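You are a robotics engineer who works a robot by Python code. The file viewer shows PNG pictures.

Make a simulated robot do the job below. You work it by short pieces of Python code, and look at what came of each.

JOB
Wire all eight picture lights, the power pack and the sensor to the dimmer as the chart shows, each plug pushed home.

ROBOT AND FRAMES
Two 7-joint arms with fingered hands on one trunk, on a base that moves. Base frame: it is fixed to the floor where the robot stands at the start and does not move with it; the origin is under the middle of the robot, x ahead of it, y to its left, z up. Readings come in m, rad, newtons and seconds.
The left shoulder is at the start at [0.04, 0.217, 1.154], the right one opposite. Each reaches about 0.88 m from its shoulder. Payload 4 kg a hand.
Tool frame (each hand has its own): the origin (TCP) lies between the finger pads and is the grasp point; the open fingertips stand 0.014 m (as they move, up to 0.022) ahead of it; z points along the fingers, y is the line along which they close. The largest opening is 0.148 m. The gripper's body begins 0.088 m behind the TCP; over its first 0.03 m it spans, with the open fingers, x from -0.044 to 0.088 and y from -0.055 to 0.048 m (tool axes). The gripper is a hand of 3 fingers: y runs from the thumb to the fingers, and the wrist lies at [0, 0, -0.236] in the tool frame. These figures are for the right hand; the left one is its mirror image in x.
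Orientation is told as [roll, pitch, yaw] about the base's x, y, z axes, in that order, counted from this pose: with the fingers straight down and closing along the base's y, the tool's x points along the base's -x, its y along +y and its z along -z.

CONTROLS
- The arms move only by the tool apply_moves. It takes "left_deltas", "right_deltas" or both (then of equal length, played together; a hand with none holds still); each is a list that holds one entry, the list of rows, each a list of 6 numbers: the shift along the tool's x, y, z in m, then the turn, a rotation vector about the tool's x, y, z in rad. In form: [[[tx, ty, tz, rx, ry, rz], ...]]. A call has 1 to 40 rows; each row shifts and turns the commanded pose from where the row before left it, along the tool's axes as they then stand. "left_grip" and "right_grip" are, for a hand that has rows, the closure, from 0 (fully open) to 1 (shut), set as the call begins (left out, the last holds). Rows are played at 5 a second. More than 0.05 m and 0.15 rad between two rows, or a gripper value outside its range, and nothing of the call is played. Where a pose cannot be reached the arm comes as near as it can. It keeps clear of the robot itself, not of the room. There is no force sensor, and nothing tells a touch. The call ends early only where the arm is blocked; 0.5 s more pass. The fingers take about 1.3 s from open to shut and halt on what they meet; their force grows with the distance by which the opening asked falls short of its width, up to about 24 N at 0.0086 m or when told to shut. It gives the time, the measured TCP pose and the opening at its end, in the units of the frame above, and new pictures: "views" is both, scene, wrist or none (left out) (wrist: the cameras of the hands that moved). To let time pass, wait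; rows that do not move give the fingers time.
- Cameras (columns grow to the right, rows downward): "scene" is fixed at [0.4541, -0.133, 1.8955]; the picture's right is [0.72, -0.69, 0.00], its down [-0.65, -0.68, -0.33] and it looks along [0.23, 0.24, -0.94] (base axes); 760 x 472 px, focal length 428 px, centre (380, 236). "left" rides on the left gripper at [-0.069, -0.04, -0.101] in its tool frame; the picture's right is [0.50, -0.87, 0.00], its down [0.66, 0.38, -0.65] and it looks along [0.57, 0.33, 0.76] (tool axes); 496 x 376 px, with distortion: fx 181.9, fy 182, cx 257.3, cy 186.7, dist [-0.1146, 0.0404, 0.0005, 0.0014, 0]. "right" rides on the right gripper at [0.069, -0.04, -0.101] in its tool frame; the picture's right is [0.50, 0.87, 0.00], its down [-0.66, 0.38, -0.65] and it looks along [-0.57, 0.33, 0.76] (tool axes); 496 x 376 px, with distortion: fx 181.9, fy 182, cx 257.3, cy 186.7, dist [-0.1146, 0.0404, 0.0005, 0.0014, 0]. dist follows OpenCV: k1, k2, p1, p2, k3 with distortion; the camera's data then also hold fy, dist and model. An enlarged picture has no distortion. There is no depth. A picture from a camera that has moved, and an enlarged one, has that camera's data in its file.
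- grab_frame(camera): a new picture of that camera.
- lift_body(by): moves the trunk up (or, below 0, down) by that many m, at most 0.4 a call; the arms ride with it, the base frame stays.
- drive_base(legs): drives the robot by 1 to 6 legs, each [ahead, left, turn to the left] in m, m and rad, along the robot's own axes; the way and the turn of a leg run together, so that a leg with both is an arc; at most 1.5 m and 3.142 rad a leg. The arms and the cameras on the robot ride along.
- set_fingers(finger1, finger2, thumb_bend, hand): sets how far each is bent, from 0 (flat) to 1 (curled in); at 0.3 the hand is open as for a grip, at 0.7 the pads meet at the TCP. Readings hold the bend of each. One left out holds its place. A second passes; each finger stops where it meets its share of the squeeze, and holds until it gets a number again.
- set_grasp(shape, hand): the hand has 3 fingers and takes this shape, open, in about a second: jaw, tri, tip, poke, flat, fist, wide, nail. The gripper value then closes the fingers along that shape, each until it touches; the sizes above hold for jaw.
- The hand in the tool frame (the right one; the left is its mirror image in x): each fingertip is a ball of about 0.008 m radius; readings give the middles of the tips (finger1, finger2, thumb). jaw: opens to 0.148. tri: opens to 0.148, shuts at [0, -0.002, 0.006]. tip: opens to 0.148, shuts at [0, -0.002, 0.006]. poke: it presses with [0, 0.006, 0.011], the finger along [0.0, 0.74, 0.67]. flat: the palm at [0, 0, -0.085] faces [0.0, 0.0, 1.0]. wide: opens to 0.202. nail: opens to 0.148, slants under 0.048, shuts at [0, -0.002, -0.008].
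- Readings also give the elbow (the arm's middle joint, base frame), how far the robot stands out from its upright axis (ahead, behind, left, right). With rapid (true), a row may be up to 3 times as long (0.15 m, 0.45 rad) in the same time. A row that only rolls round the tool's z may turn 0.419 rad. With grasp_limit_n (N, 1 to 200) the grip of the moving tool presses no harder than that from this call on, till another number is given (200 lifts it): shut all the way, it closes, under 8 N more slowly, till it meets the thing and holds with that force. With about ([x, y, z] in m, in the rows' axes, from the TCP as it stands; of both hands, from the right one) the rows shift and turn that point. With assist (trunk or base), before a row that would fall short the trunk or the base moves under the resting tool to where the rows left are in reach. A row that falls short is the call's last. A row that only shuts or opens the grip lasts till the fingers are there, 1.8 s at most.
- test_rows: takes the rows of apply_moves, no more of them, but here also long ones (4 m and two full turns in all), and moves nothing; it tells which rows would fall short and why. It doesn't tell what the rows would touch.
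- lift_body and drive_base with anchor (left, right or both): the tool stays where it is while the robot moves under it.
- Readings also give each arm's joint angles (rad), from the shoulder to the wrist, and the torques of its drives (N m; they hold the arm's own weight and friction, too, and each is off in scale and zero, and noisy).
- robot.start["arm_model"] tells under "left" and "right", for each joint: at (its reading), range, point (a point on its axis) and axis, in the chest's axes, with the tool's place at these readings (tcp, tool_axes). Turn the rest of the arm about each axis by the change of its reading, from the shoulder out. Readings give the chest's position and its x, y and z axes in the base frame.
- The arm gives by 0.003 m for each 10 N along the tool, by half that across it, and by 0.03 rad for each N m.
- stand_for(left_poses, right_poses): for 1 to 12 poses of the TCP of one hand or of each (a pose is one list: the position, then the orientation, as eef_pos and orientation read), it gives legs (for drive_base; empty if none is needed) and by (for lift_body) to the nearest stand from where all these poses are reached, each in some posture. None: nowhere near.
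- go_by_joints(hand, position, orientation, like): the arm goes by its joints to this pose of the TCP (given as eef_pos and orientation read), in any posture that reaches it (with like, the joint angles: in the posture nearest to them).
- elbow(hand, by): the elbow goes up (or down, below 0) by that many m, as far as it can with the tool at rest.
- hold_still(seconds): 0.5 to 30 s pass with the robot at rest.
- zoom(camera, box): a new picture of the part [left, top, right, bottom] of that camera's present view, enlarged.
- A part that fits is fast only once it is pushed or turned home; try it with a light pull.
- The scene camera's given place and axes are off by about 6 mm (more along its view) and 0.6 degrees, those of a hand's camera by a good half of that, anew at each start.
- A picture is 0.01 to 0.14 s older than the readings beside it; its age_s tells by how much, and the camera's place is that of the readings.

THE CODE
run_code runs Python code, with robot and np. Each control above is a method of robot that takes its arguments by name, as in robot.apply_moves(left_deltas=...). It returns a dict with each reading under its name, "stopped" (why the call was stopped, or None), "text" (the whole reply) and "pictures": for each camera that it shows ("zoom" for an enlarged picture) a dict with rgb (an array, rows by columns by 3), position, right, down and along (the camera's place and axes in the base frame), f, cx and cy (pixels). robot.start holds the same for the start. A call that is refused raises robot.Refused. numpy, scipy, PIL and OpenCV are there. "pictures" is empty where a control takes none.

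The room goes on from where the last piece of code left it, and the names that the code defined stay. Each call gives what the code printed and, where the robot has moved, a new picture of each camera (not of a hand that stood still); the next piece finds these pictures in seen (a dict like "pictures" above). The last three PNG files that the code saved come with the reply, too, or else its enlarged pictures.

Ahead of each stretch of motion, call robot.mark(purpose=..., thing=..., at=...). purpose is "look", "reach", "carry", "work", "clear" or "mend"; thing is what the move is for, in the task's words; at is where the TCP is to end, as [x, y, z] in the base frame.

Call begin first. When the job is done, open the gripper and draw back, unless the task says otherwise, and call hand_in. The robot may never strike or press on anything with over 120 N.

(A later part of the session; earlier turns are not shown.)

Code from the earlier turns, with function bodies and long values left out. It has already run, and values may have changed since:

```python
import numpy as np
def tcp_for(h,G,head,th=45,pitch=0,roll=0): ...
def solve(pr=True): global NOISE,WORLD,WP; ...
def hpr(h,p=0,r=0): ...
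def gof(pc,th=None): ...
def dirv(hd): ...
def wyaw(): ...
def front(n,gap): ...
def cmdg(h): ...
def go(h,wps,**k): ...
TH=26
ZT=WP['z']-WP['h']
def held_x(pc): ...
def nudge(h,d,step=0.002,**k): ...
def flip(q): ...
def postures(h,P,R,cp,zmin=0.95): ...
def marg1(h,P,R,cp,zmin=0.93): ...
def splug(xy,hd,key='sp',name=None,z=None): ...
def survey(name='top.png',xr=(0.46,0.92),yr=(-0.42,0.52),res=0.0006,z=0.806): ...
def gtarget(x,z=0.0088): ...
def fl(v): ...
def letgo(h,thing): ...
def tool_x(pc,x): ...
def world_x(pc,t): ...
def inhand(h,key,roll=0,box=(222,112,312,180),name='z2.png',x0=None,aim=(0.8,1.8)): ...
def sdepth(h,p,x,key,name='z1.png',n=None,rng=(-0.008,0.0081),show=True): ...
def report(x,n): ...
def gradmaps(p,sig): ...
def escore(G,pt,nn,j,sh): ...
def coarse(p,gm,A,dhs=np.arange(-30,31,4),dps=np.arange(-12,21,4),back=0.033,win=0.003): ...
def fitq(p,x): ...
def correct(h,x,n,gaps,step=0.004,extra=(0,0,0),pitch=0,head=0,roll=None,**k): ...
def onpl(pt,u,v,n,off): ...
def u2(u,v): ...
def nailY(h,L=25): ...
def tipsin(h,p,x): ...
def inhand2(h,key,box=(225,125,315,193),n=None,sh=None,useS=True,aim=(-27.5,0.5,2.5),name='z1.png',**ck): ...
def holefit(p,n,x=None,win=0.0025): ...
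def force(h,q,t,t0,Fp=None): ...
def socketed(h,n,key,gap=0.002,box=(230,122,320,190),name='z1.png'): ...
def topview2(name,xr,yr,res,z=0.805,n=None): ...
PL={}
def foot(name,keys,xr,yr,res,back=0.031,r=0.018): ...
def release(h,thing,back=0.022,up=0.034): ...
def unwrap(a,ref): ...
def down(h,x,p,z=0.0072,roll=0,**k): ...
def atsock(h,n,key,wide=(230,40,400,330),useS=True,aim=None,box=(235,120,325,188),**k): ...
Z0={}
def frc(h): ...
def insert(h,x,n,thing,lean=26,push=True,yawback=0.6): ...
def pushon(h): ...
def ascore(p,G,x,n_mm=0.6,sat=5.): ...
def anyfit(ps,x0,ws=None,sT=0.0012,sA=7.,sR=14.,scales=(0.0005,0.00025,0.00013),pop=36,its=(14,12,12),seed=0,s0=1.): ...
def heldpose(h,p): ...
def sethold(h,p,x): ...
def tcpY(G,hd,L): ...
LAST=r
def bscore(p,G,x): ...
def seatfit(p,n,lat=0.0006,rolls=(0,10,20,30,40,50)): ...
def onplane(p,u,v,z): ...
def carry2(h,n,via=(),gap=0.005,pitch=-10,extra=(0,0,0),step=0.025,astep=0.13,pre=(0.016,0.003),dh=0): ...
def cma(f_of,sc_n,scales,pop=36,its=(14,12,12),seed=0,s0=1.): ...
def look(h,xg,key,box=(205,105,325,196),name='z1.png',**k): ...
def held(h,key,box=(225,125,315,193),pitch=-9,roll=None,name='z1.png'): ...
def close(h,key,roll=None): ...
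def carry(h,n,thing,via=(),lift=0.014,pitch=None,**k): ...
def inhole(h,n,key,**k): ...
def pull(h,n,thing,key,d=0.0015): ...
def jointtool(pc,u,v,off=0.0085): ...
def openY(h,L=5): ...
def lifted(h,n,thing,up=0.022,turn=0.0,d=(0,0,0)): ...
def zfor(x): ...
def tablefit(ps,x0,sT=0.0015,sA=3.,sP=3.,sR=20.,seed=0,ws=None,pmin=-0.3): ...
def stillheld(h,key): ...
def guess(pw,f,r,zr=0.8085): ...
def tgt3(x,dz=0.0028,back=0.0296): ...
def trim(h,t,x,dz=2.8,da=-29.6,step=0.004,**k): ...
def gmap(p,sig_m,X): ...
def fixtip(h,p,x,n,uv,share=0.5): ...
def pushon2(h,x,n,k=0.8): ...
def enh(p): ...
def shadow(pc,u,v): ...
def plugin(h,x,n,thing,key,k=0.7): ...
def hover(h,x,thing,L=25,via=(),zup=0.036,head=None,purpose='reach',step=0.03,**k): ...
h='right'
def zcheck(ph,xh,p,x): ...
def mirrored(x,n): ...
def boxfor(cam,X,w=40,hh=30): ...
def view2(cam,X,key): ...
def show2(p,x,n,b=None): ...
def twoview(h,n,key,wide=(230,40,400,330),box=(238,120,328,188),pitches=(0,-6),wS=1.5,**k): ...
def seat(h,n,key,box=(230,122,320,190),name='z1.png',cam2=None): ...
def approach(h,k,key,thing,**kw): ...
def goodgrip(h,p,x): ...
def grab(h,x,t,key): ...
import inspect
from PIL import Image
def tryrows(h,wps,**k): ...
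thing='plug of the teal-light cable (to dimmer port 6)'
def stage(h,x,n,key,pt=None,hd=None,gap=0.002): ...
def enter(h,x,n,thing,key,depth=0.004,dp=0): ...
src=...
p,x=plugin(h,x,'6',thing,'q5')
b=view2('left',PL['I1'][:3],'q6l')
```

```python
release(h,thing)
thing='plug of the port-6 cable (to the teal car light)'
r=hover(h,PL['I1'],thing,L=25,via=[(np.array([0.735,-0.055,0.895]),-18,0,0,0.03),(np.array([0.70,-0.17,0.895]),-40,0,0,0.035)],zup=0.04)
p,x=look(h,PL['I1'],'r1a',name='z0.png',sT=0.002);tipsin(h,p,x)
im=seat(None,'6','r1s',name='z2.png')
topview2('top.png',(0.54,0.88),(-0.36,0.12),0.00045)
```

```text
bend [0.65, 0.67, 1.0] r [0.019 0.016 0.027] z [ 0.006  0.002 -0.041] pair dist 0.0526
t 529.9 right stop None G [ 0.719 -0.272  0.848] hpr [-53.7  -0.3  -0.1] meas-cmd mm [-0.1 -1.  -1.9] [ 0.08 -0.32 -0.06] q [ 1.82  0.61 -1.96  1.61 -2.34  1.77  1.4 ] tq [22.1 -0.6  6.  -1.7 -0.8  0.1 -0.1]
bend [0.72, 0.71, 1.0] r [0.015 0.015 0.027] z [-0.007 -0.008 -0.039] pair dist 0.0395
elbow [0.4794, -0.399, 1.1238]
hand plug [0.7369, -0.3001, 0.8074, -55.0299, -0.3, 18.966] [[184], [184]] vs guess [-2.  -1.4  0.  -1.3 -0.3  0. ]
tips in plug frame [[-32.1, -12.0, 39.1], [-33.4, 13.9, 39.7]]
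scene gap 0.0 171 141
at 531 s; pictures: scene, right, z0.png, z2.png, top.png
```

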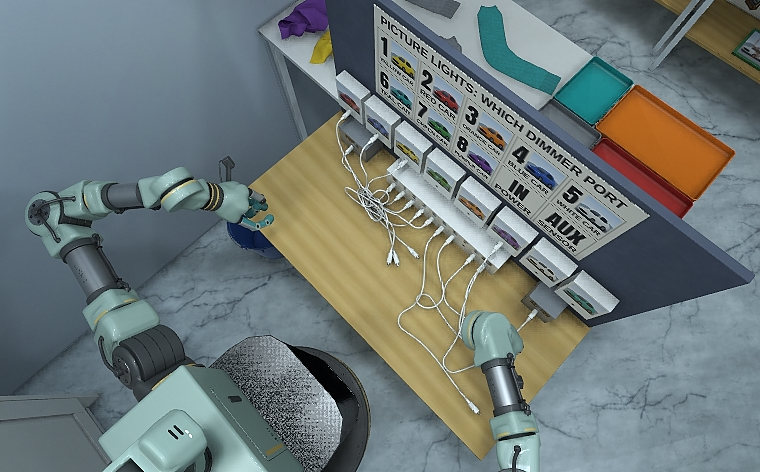

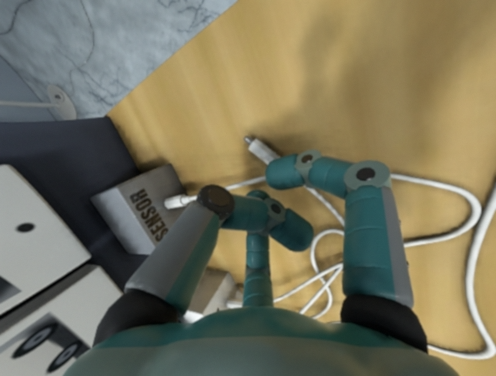

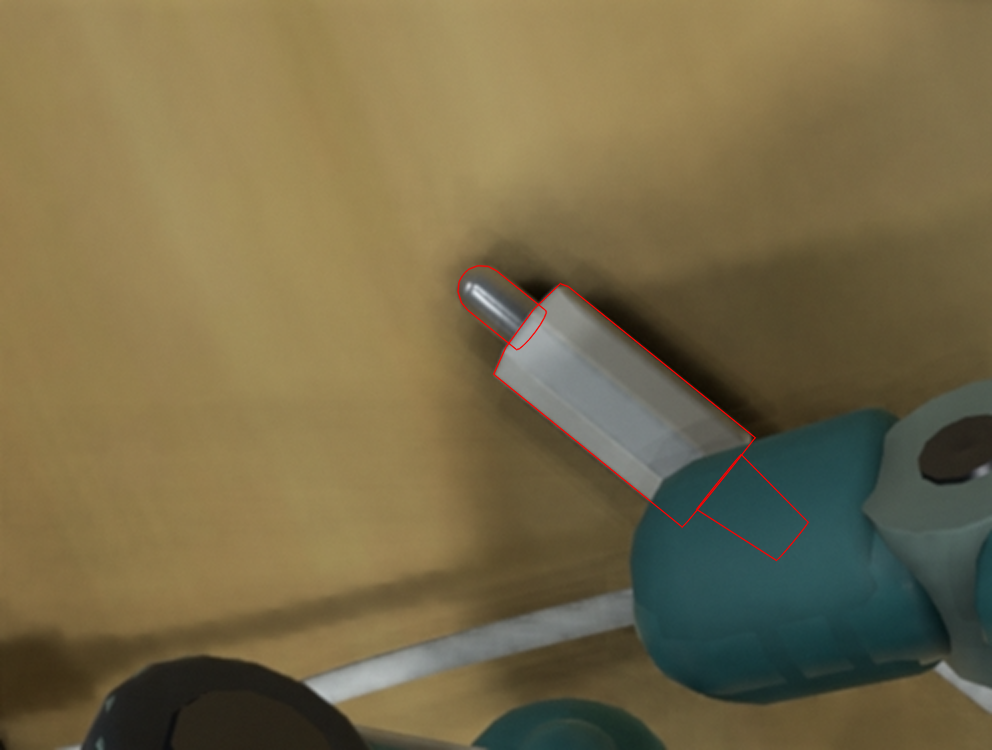

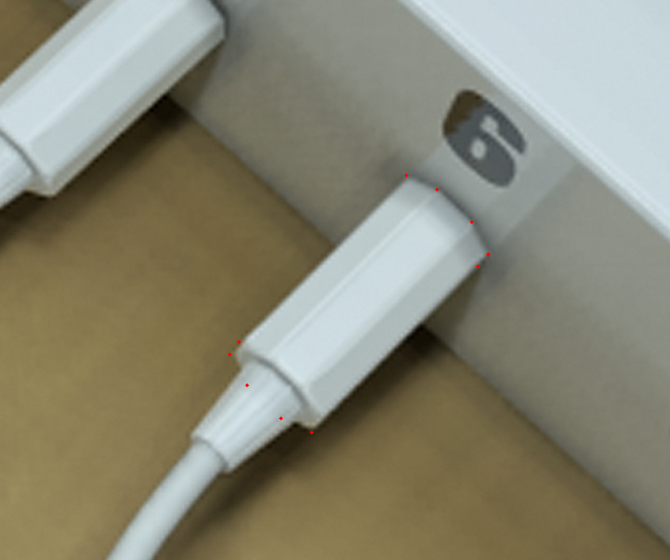

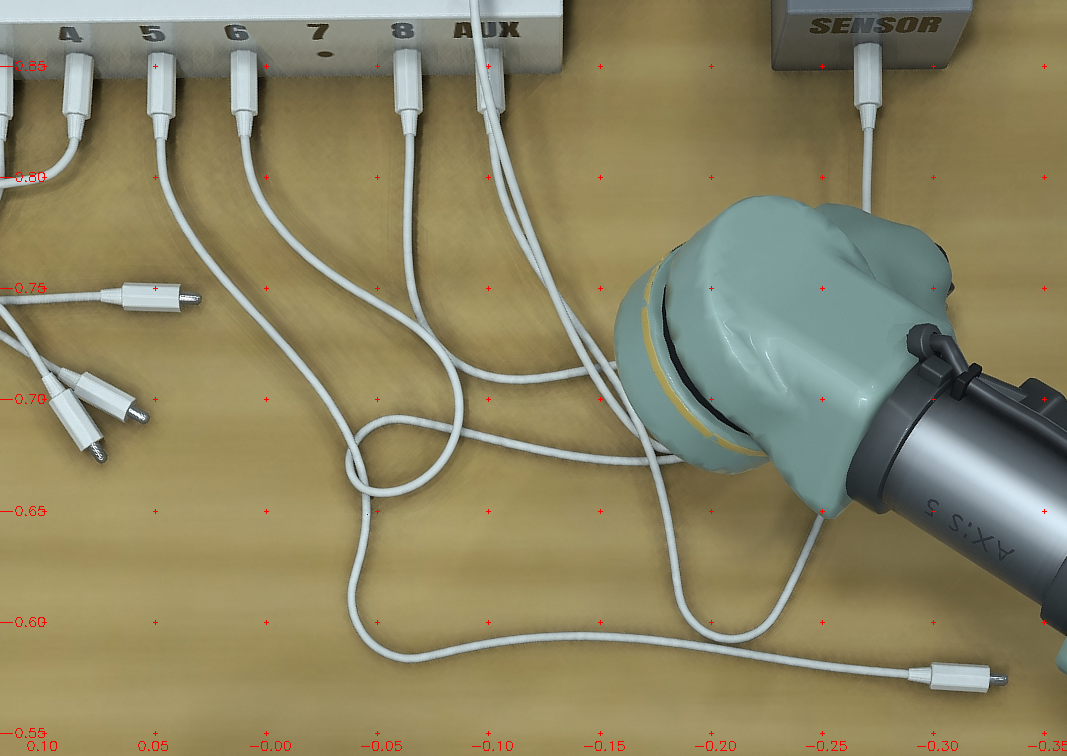

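```python
Gc,ec=cmdg(h);Gm,em=gof(p);off=0.5*(Gc-Gm);off[2]=0.0003;u=dirv(x[3])
def at(a,dz):
    G=x[:3]+u*a*1e-3+off;G[2]=ZT+0.006+dz*1e-3;return G
robot.mark(purpose='reach',thing=thing,at=fl(tcp_for(h,at(-30,3.5),x[3],TH)[0]))
Z0[h]=np.array(LAST[h+'_joint torques'])
r=go(h,[(at(8,32),x[3],0,0,0.02),(at(20,15),x[3],0,0,0.011),(at(15,7.5),x[3],0,0,0.006),(at(-24,7.5),x[3],0,0,0.008),(at(-30,6),x[3],0,0,0.004)]);frc(h)
p,x=look(h,x,'r2',box=(215,115,325,198),sT=0.003);t=tipsin(h,p,x)
b=view2('left',x[:3]-0.04*u,'r2l');Image.fromarray(b['rgb']).save('z0.png')
```

```text
t 533.9 right stop None G [ 0.72  -0.275  0.814] hpr [-55.2  -0.3  -0.3] meas-cmd mm [-0.1  0.6  0.2] [-0.13 -0.27 -0.34] q [ 1.75  0.6  -1.96  1.59 -2.38  1.74  1.46] tq [20.7 -0.5  6.2 -1.2 -0.5  0.3 -0.2]
force [-0.7  0.4 -0.4]
hand plug [0.7326, -0.2953, 0.8074, -59.2431, -0.3, 23.8826] [[170], [170]] vs guess [-4.2  4.8  0.  -4.2  0.   0. ]
tips in plug frame [[-23.0, -13.6, 5.3], [-25.6, 12.2, 5.8]]
at 534 s; pictures: scene, right, z1.png, z0.png
```

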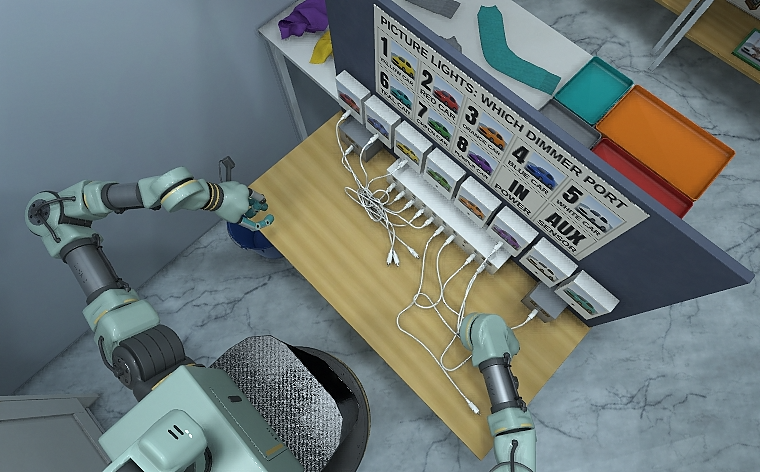

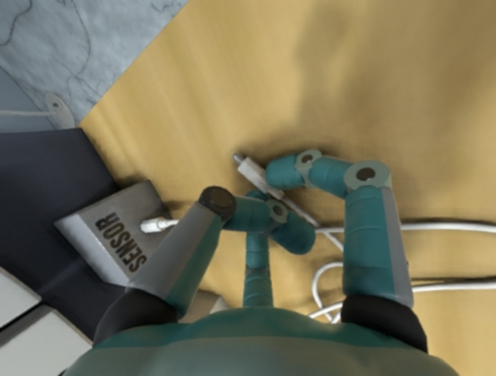

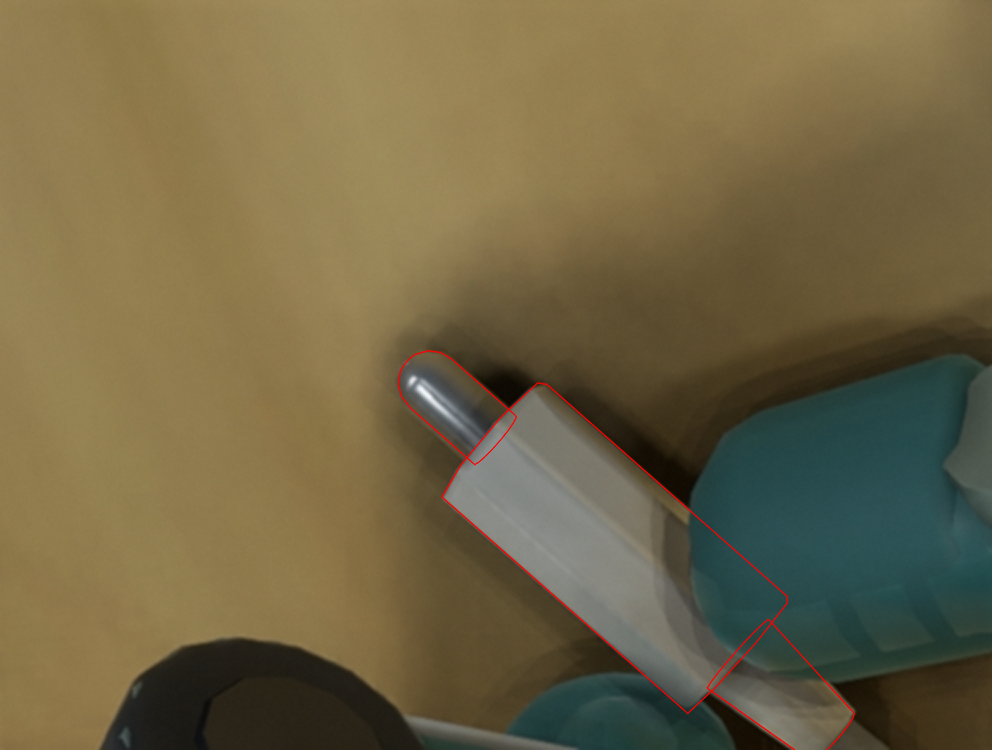

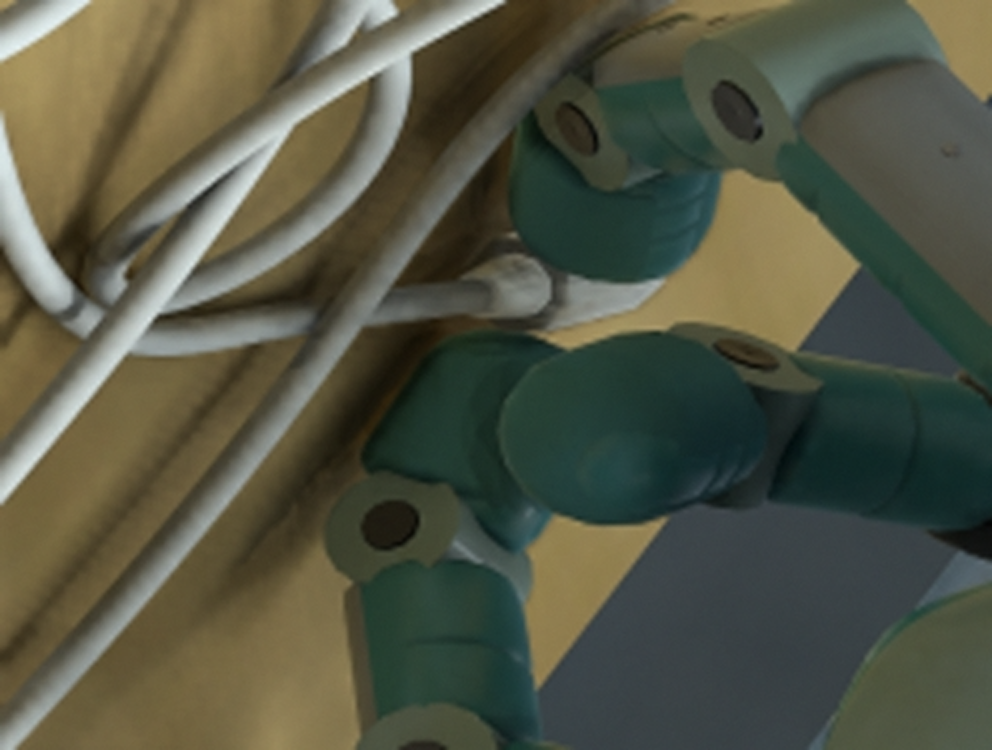

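```python
G,e=cmdg(h);m=t.mean(0);W_=hpr(x[3])
d=np.array([-30.3-m[0],-m[1],0])*1e-3
r=go(h,[(G+W_@d*0.8,x[3]+1,0,0,0.004),(G+W_@d+[0,0,(3.2-m[2])*1e-3],x[3]+1,0,0,0.002)])
p,x=look(h,x,'r3',box=(215,115,325,198));t=tipsin(h,p,x)
b=view2('left',x[:3]-0.04*u,'r3l');Image.fromarray(b['rgb']).save('z0.png')
```

```text
t 535.0 right stop None G [ 0.718 -0.268  0.811] hpr [-58.1  -0.2   0. ] meas-cmd mm [0.5 1.6 0. ] [ 0.1  -0.21  0.  ] q [ 1.74  0.59 -1.96  1.58 -2.38  1.76  1.5 ] tq [22.1 -0.2  6.  -1.2 -0.7 -0.1 -0.1]
hand plug [0.7329, -0.2941, 0.8074, -59.0281, -0.3, 24.0746] [[205], [205]] vs guess [0.2 1.2 0.  0.2 0.  0. ]
tips in plug frame [[-28.8, -13.2, 2.8], [-29.9, 12.7, 3.4]]
at 535 s; pictures: scene, right, z1.png, z0.png
```

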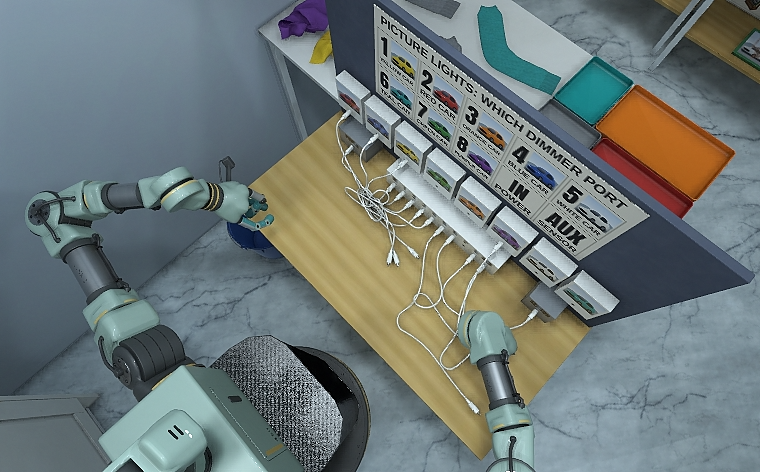

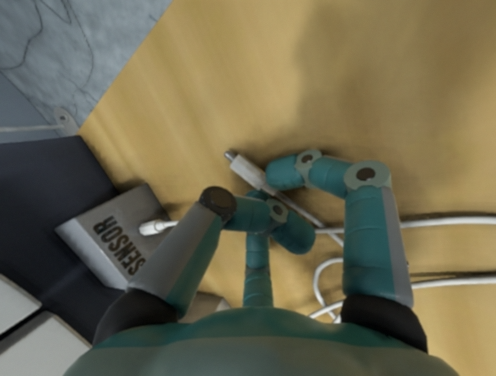

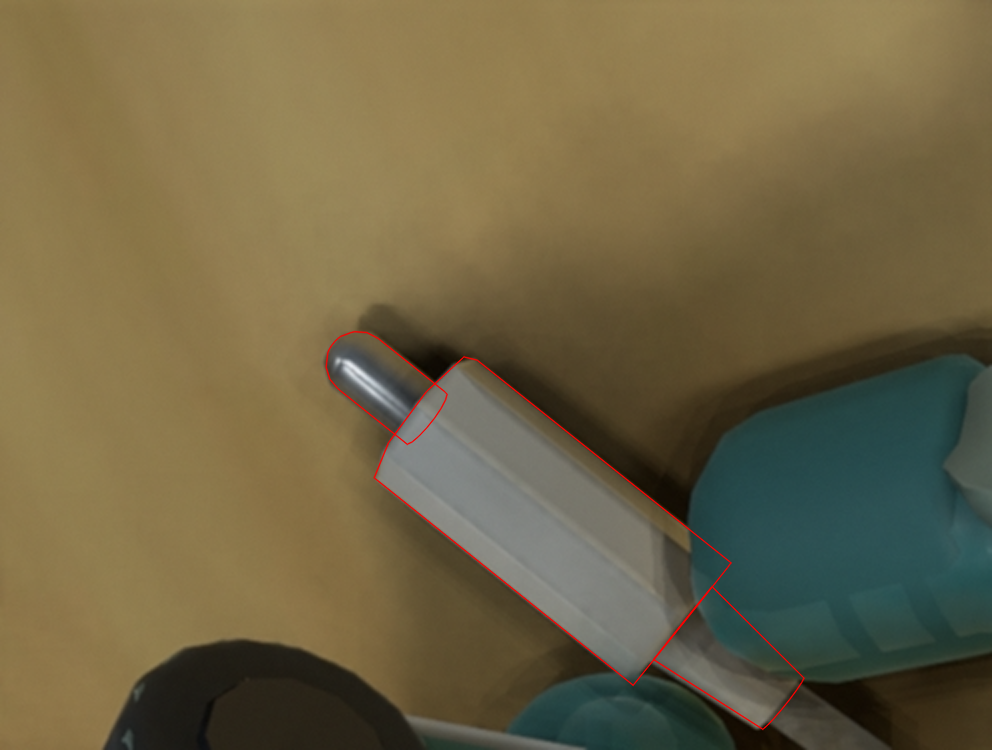

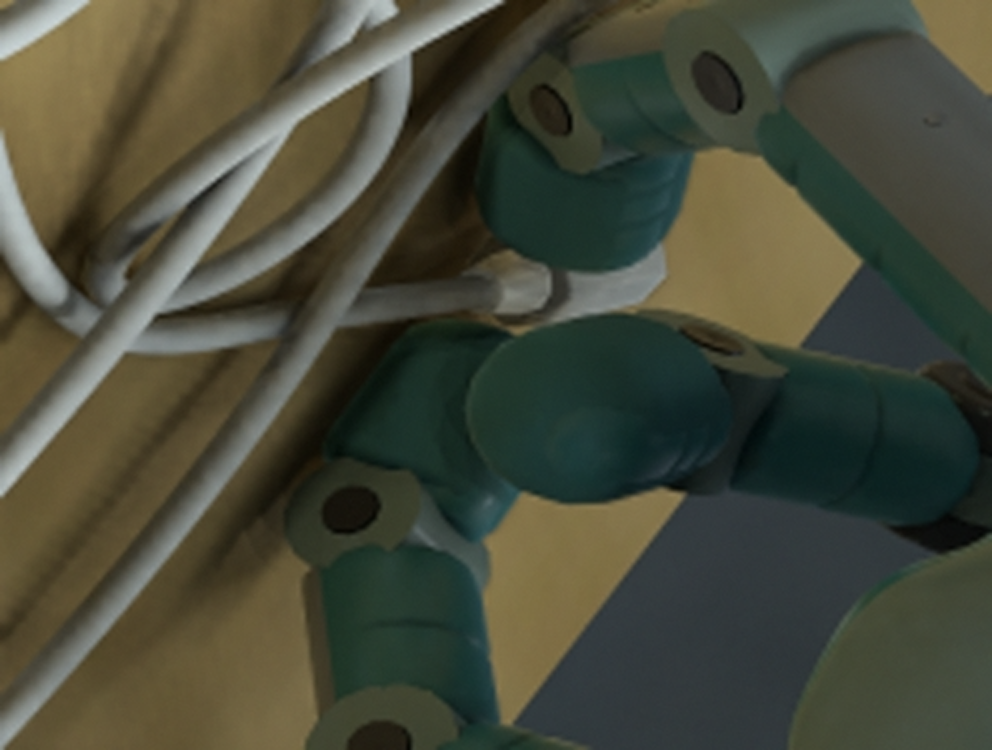

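```python
ok,p,x=grab(h,x,t,'r4');print(ok,x,cmdg(h))
```

```text
bend [0.75, 0.75, 1.0] r [0.009 0.009 0.028] z [-0.01  -0.011 -0.04 ] pair dist 0.0412
[[0.0085, 0.0009, -0.0098], [-0.0088, 0.0013, -0.0113]] tip distance 17.4
score [[232], [234]] slide -1.9 in hand: yaw,pitch [  0.5 -12.3] tips [[-32.6, -10.2, 4.9], [-33.1, 7.1, 6.2]]
good grip True
True [  0.739  -0.3     0.817 -57.553 -12.566  11.218] (array([ 0.739, -0.301,  0.816]), array([-57.754, -12.34 ,   0.   ]))
at 536 s; pictures: scene, z0.png
```

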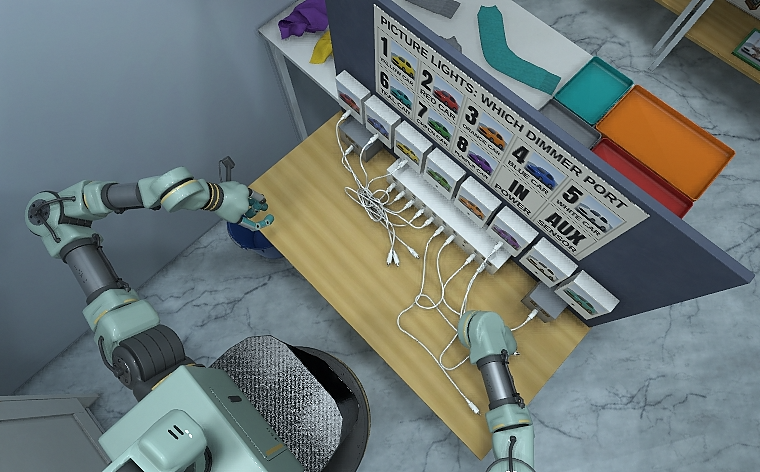

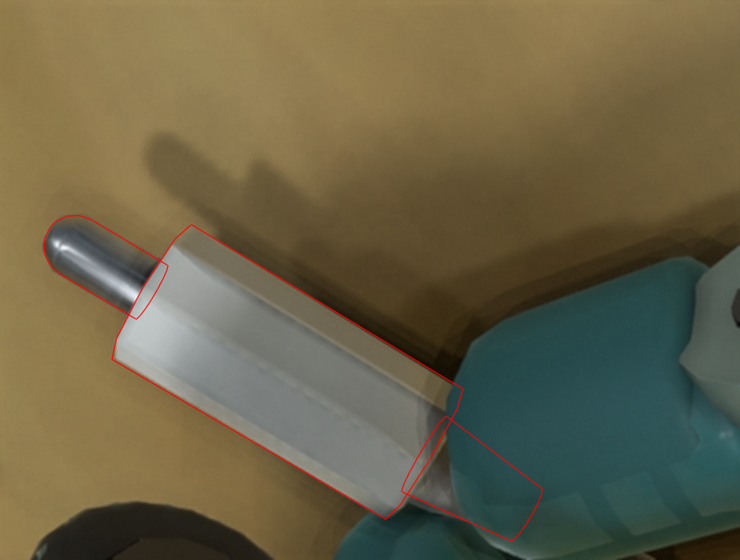

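```python
G0,e0=cmdg(h);Z0[h]=np.array(LAST[h+'_joint torques'])
robot.mark(purpose='carry',thing=thing,at=fl(tcp_for(h,front('teal',0.005),wyaw(),TH,-10)[0]))
r=go(h,[(G0+[0.004,-0.005,0.014],e0[0],e0[1],0,0.009),(np.array([0.775,-0.325,0.865]),-48,-12,0,0.016),(np.array([0.815,-0.322,0.905]),-28,-11,0,0.016)]);frc(h)
print(stillheld(h,'r5'))
topview2('top.png',(0.54,0.88),(-0.36,0.12),0.00045)
a=robot.zoom(camera='left',box=boxfor('left',np.array([0.76,-0.2,0.85]),w=90))['pictures']['zoom']['rgb'];Image.fromarray(a).resize((992,752),Image.LANCZOS).save('z1.png')
```

```text
t 538.1 right stop None G [ 0.815 -0.321  0.906] hpr [-27.9 -11.1  -0.3] meas-cmd mm [0.3 1.  0.9] [ 0.15 -0.11 -0.34] q [ 1.86  0.65 -1.9   1.38 -2.18  1.58  0.78] tq [23.2 -0.7  6.3 -1.7 -0.6 -0.3 -0.3]
force [0.8 1.5 0.9]
held score [200] [ 0.3  0.5 -1.1 -0.  -0.2 -0.5] in hand: yaw,pitch [  0.2 -13.9] tips [[-32.1, -10.9, 6.2], [-32.5, 6.5, 6.7]]
True
at 539 s; pictures: scene, right, top.png, z1.png
```

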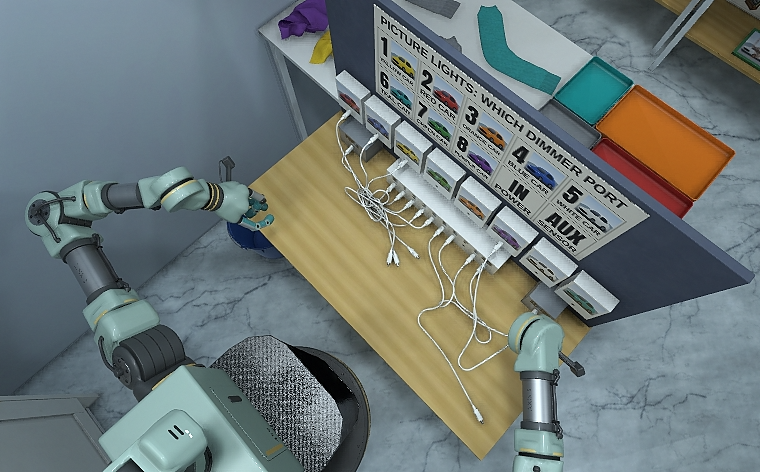

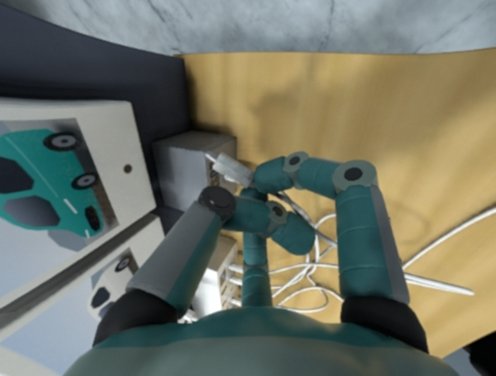

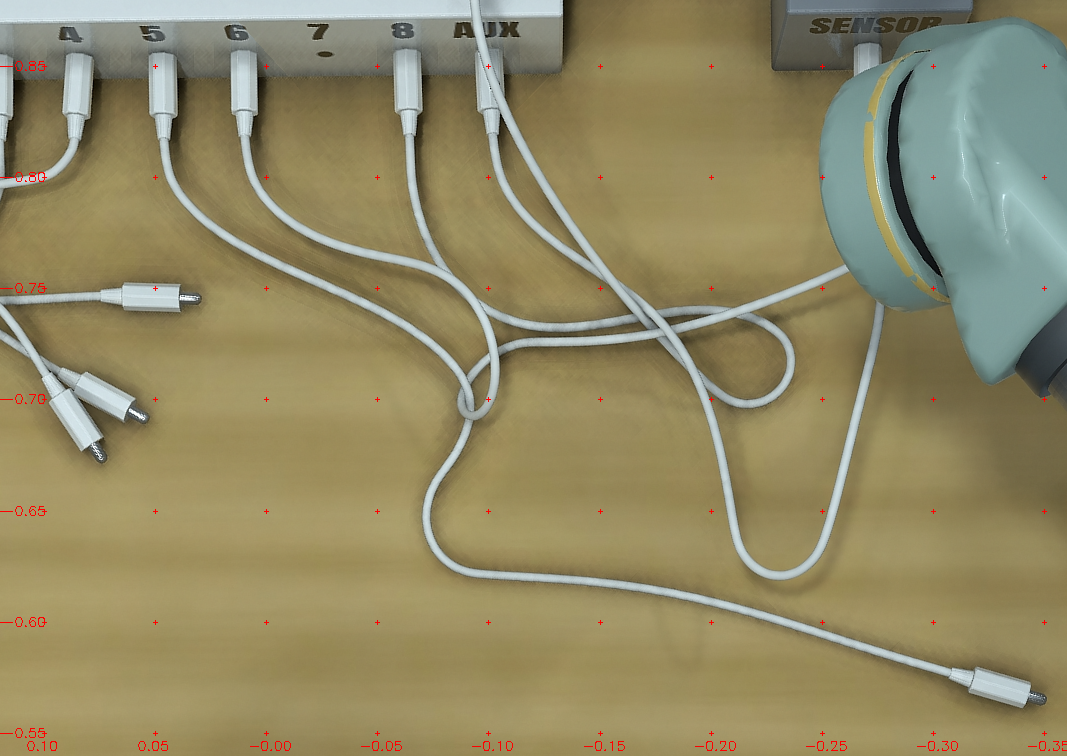

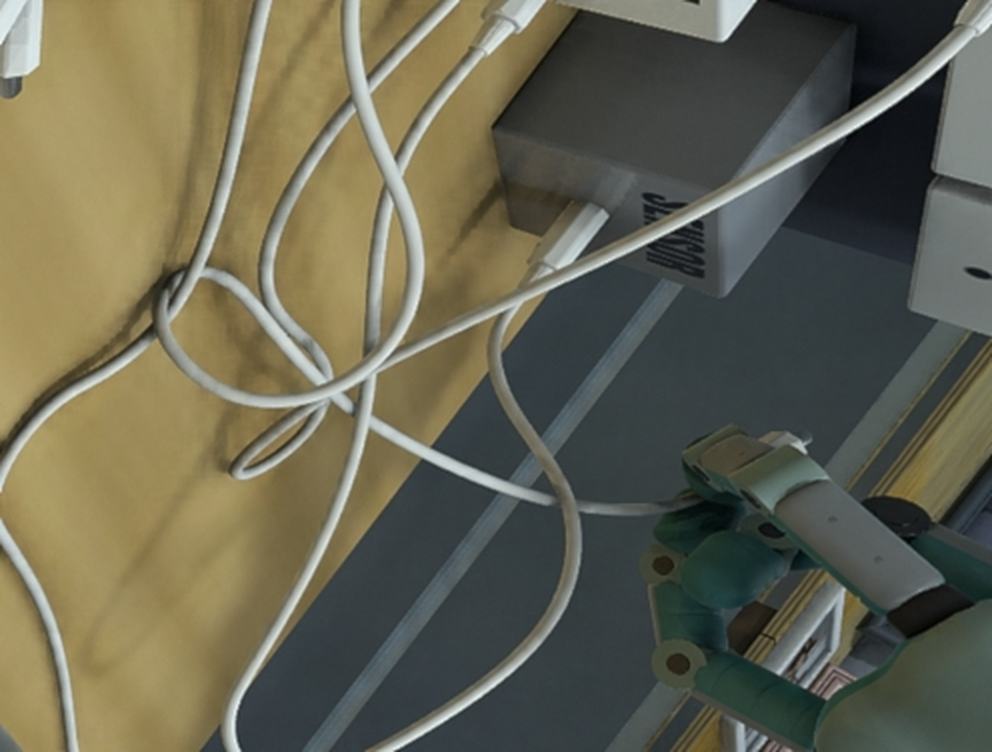

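```python
r=carry2(h,'teal',via=[],gap=0.006,pitch=-11,pre=(0.014,0.002),step=0.016,dh=1)
frc(h)
p,x=twoview(h,'teal','r6',pitches=(0,-6))
```

```text
t 540.8 right stop None G [ 0.87  -0.305  0.919] hpr [  1.5 -11.1  -0.1] meas-cmd mm [0.3 0.7 0.1] [-0.16 -0.12 -0.11] q [ 1.81  0.59 -1.82  1.02 -1.92  1.44  0.  ] tq [23.8 -0.8  5.6 -2.3 -0.6 -0.3 -0.1]
[[0.008, 0.0027, -0.0099], [-0.0089, 0.0012, -0.0105]] tip distance 17.0 elbow [0.4819, -0.3934, 1.1225]
force [1.4 0.8 0.8]
locate [0.1 1.5 0.6] hole [ 0.  -0.2 -0.1] 630 left hole [-0.3  0.  -0. ] 194
 mono [161] -11.6 slide 0.4 both [148, 171] 404 mid [-33.4  -1.9   5.3] tip-socket [-6.7 -0.3 -0.4] F-socket [-15.9  -0.5  -2. ] head,pitch 1.0 -10.2
 mono [163] -11.8 slide 1.2 both [144, 174] 404 mid [-33.4  -1.7   5.3] tip-socket [-6.7 -0.3 -0.4] F-socket [-15.9  -0.5  -2. ] head,pitch 1.2 -10.1
in hand: yaw,pitch [  0.5 -12.9] tips [[-34.2, -10.2, 4.9], [-32.7, 6.7, 5.7]]
tip-socket [-6.7 -0.3 -0.4] F-socket [-15.9  -0.5  -2. ] head,pitch 1.2 -10.1
at 542 s; pictures: scene, right, z1.png
```

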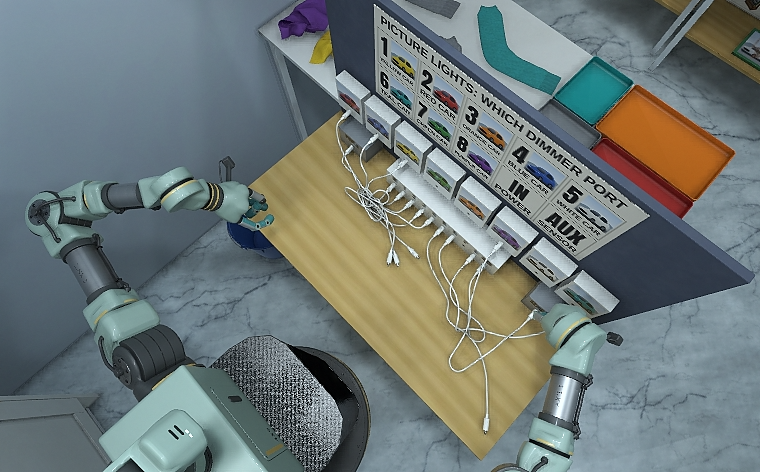

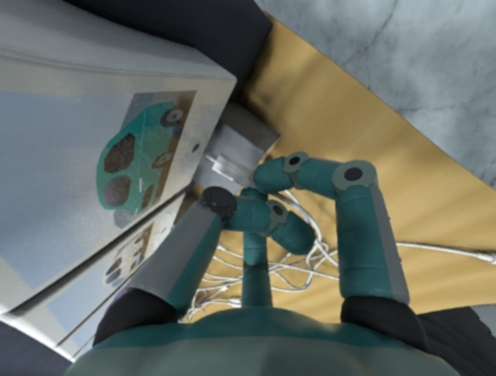

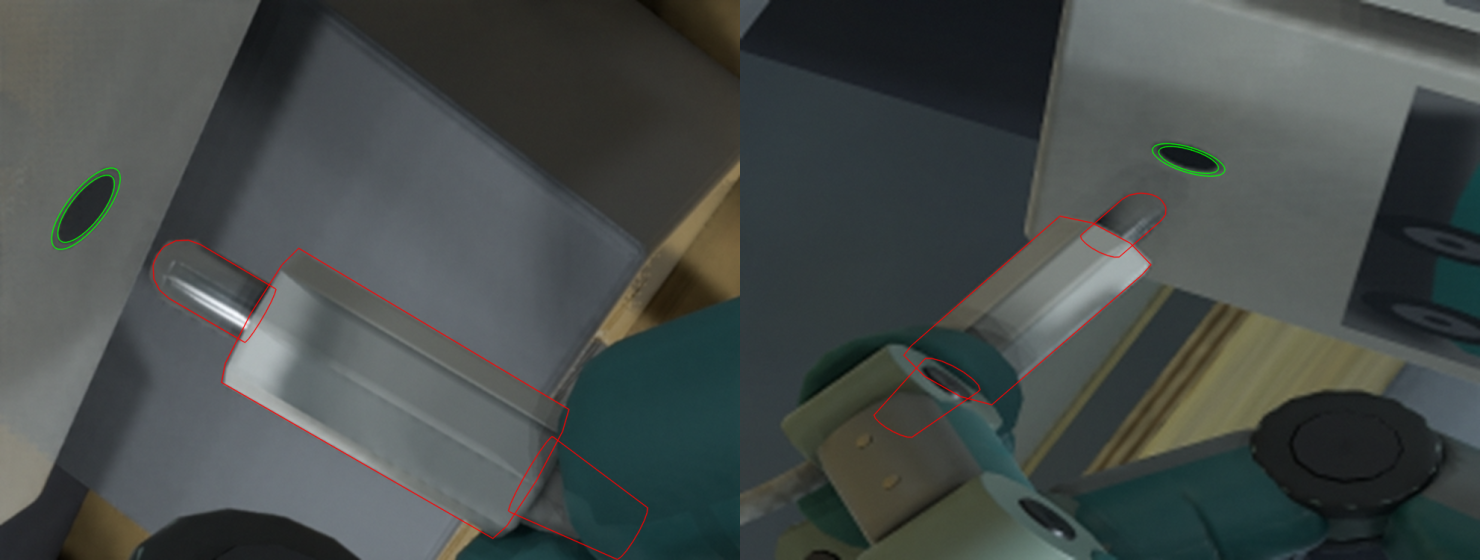

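```python
p,x=plugin(h,x,'teal',thing,'r7')
```

```text
lean now 22.2 hand heading 0.7
t 543.8 None tcp [ 0.854 -0.307  0.918] meas-cmd [ 0.2  1.4 -0.5] tq [25.6 -0.8  6.8 -2.1 -0.9 -1.4 -0.2]
[[0.0081, 0.0038, -0.0096], [-0.0094, 0.0037, -0.0097]]
force [4.6 1.  1.9]
locate [0. 0. 0.] hole [-0.4  0.7  0.5] 292 left hole [-0.5 -0.8  0.7] 339
 mono [152] 0.8 slide -1.2 both [147, 156] 380 mid [-34.1  -1.4   5.1] tip-socket [ 2.5 -0.2  0.1] F-socket [-6.8 -0.2 -0.2] head,pitch 0.2 -1.8
in hand: yaw,pitch [ 0.4 -1.2] tips [[-34.1, -10.2, 5.1], [-34.0, 7.3, 5.1]]
tip-socket [ 2.5 -0.2  0.1] F-socket [-6.8 -0.2 -0.2] head,pitch 0.2 -1.8
on the axis by a slide of 0.2 tip [ 2.6 -0.1 -0. ]
tail error [-0.   0.1  1.2]
t 545.4 None tcp [ 0.866 -0.308  0.922] meas-cmd [-4.  -0.  -0.3] tq [27.8 -2.6  6.7 -4.3 -1.8 -3.9 -0.2]
[[0.0081, 0.0089, -0.0087], [-0.0089, 0.0101, -0.0088]]
force [18.6  0.3  1.3]
hand gap -1.0 106 80  left gap -1.75 103 81
at 545 s; pictures: scene, right, z0.png, z1.png
```

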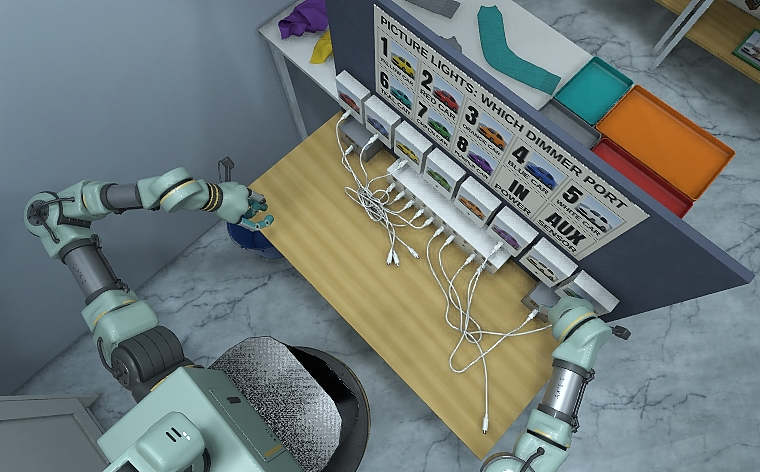

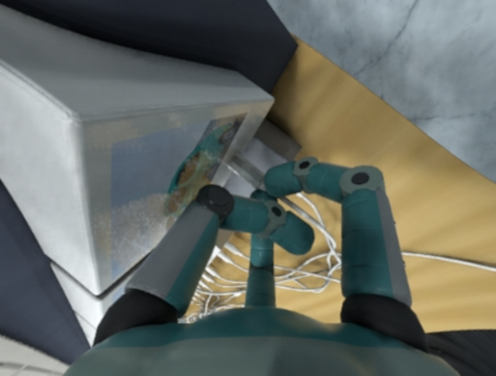

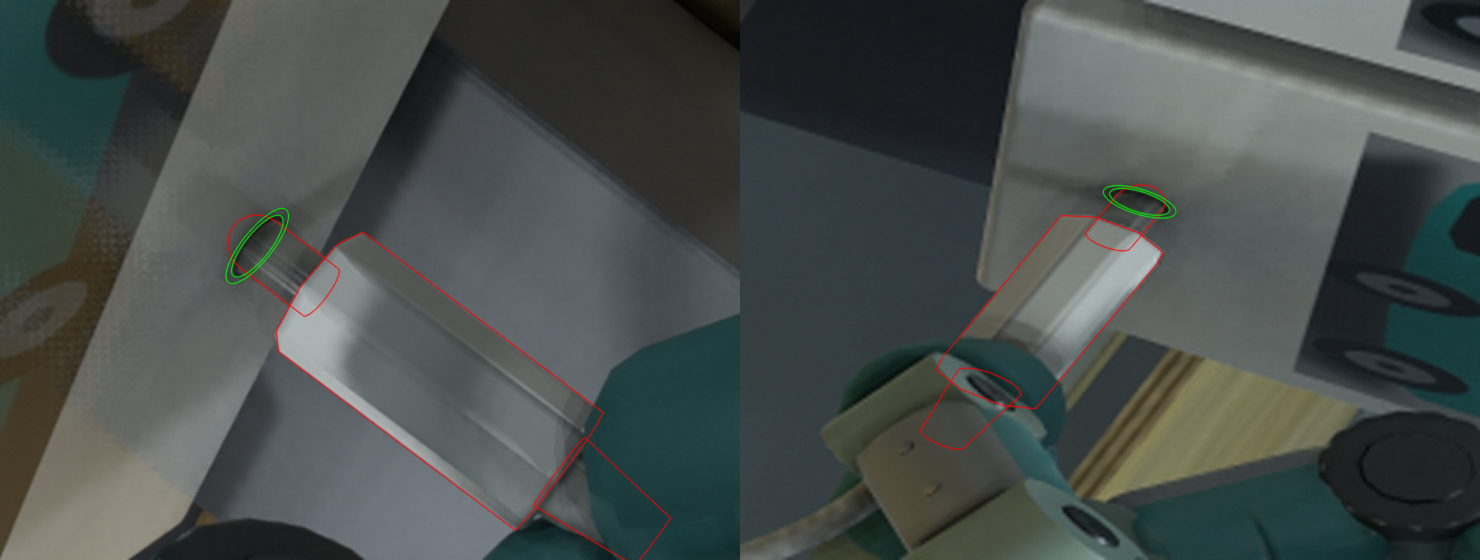

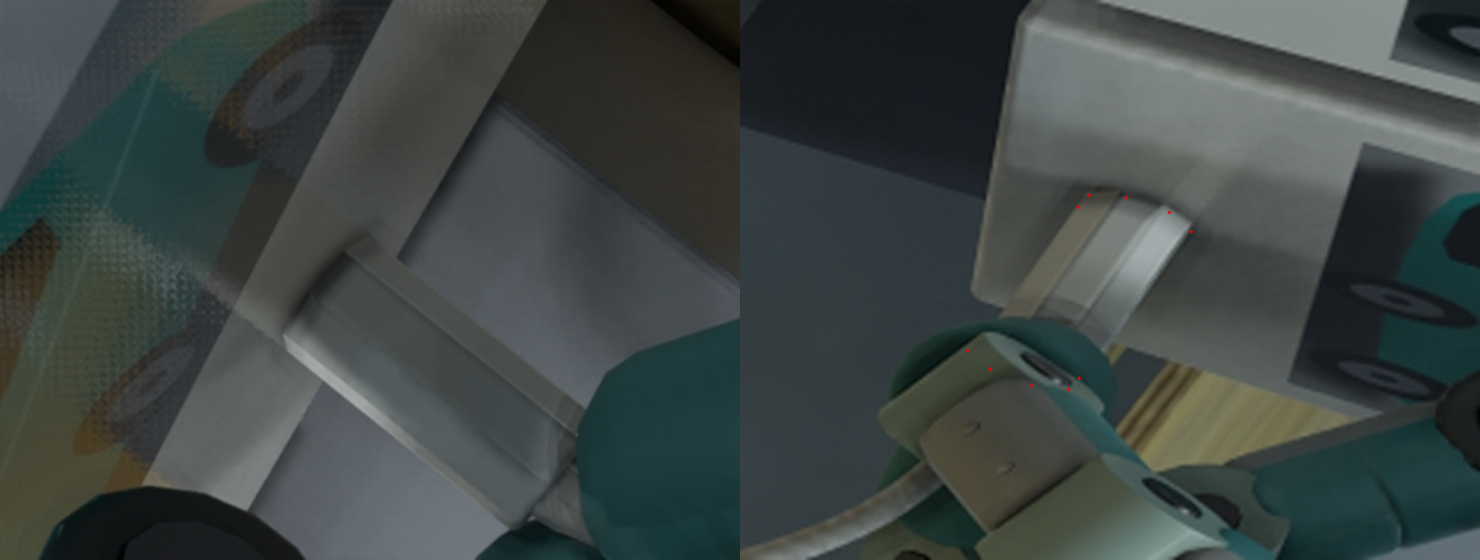

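```python
im=pull(h,'teal',thing,'r8')
topview2('top.png',(0.50,0.88),(-0.42,0.10),0.00045)
a=robot.zoom(camera='left',box=boxfor('left',np.array([0.72,-0.2,0.85]),w=110))['pictures']['zoom']['rgb'];Image.fromarray(a).resize((992,752),Image.LANCZOS).save('z0.png')
```

```text
t 546.6 None tcp [ 0.858 -0.306  0.919] meas-cmd [ 2.9  2.3 -0. ] tq [25.3 -0.   5.5 -0.7 -0.2  0.6 -0.2]
force [-6.7  0.1  2.9]
hand gap 0.25 102 79  left gap 0.0 109 90
at 547 s; pictures: scene, right, z1.png, top.png, z0.png
```

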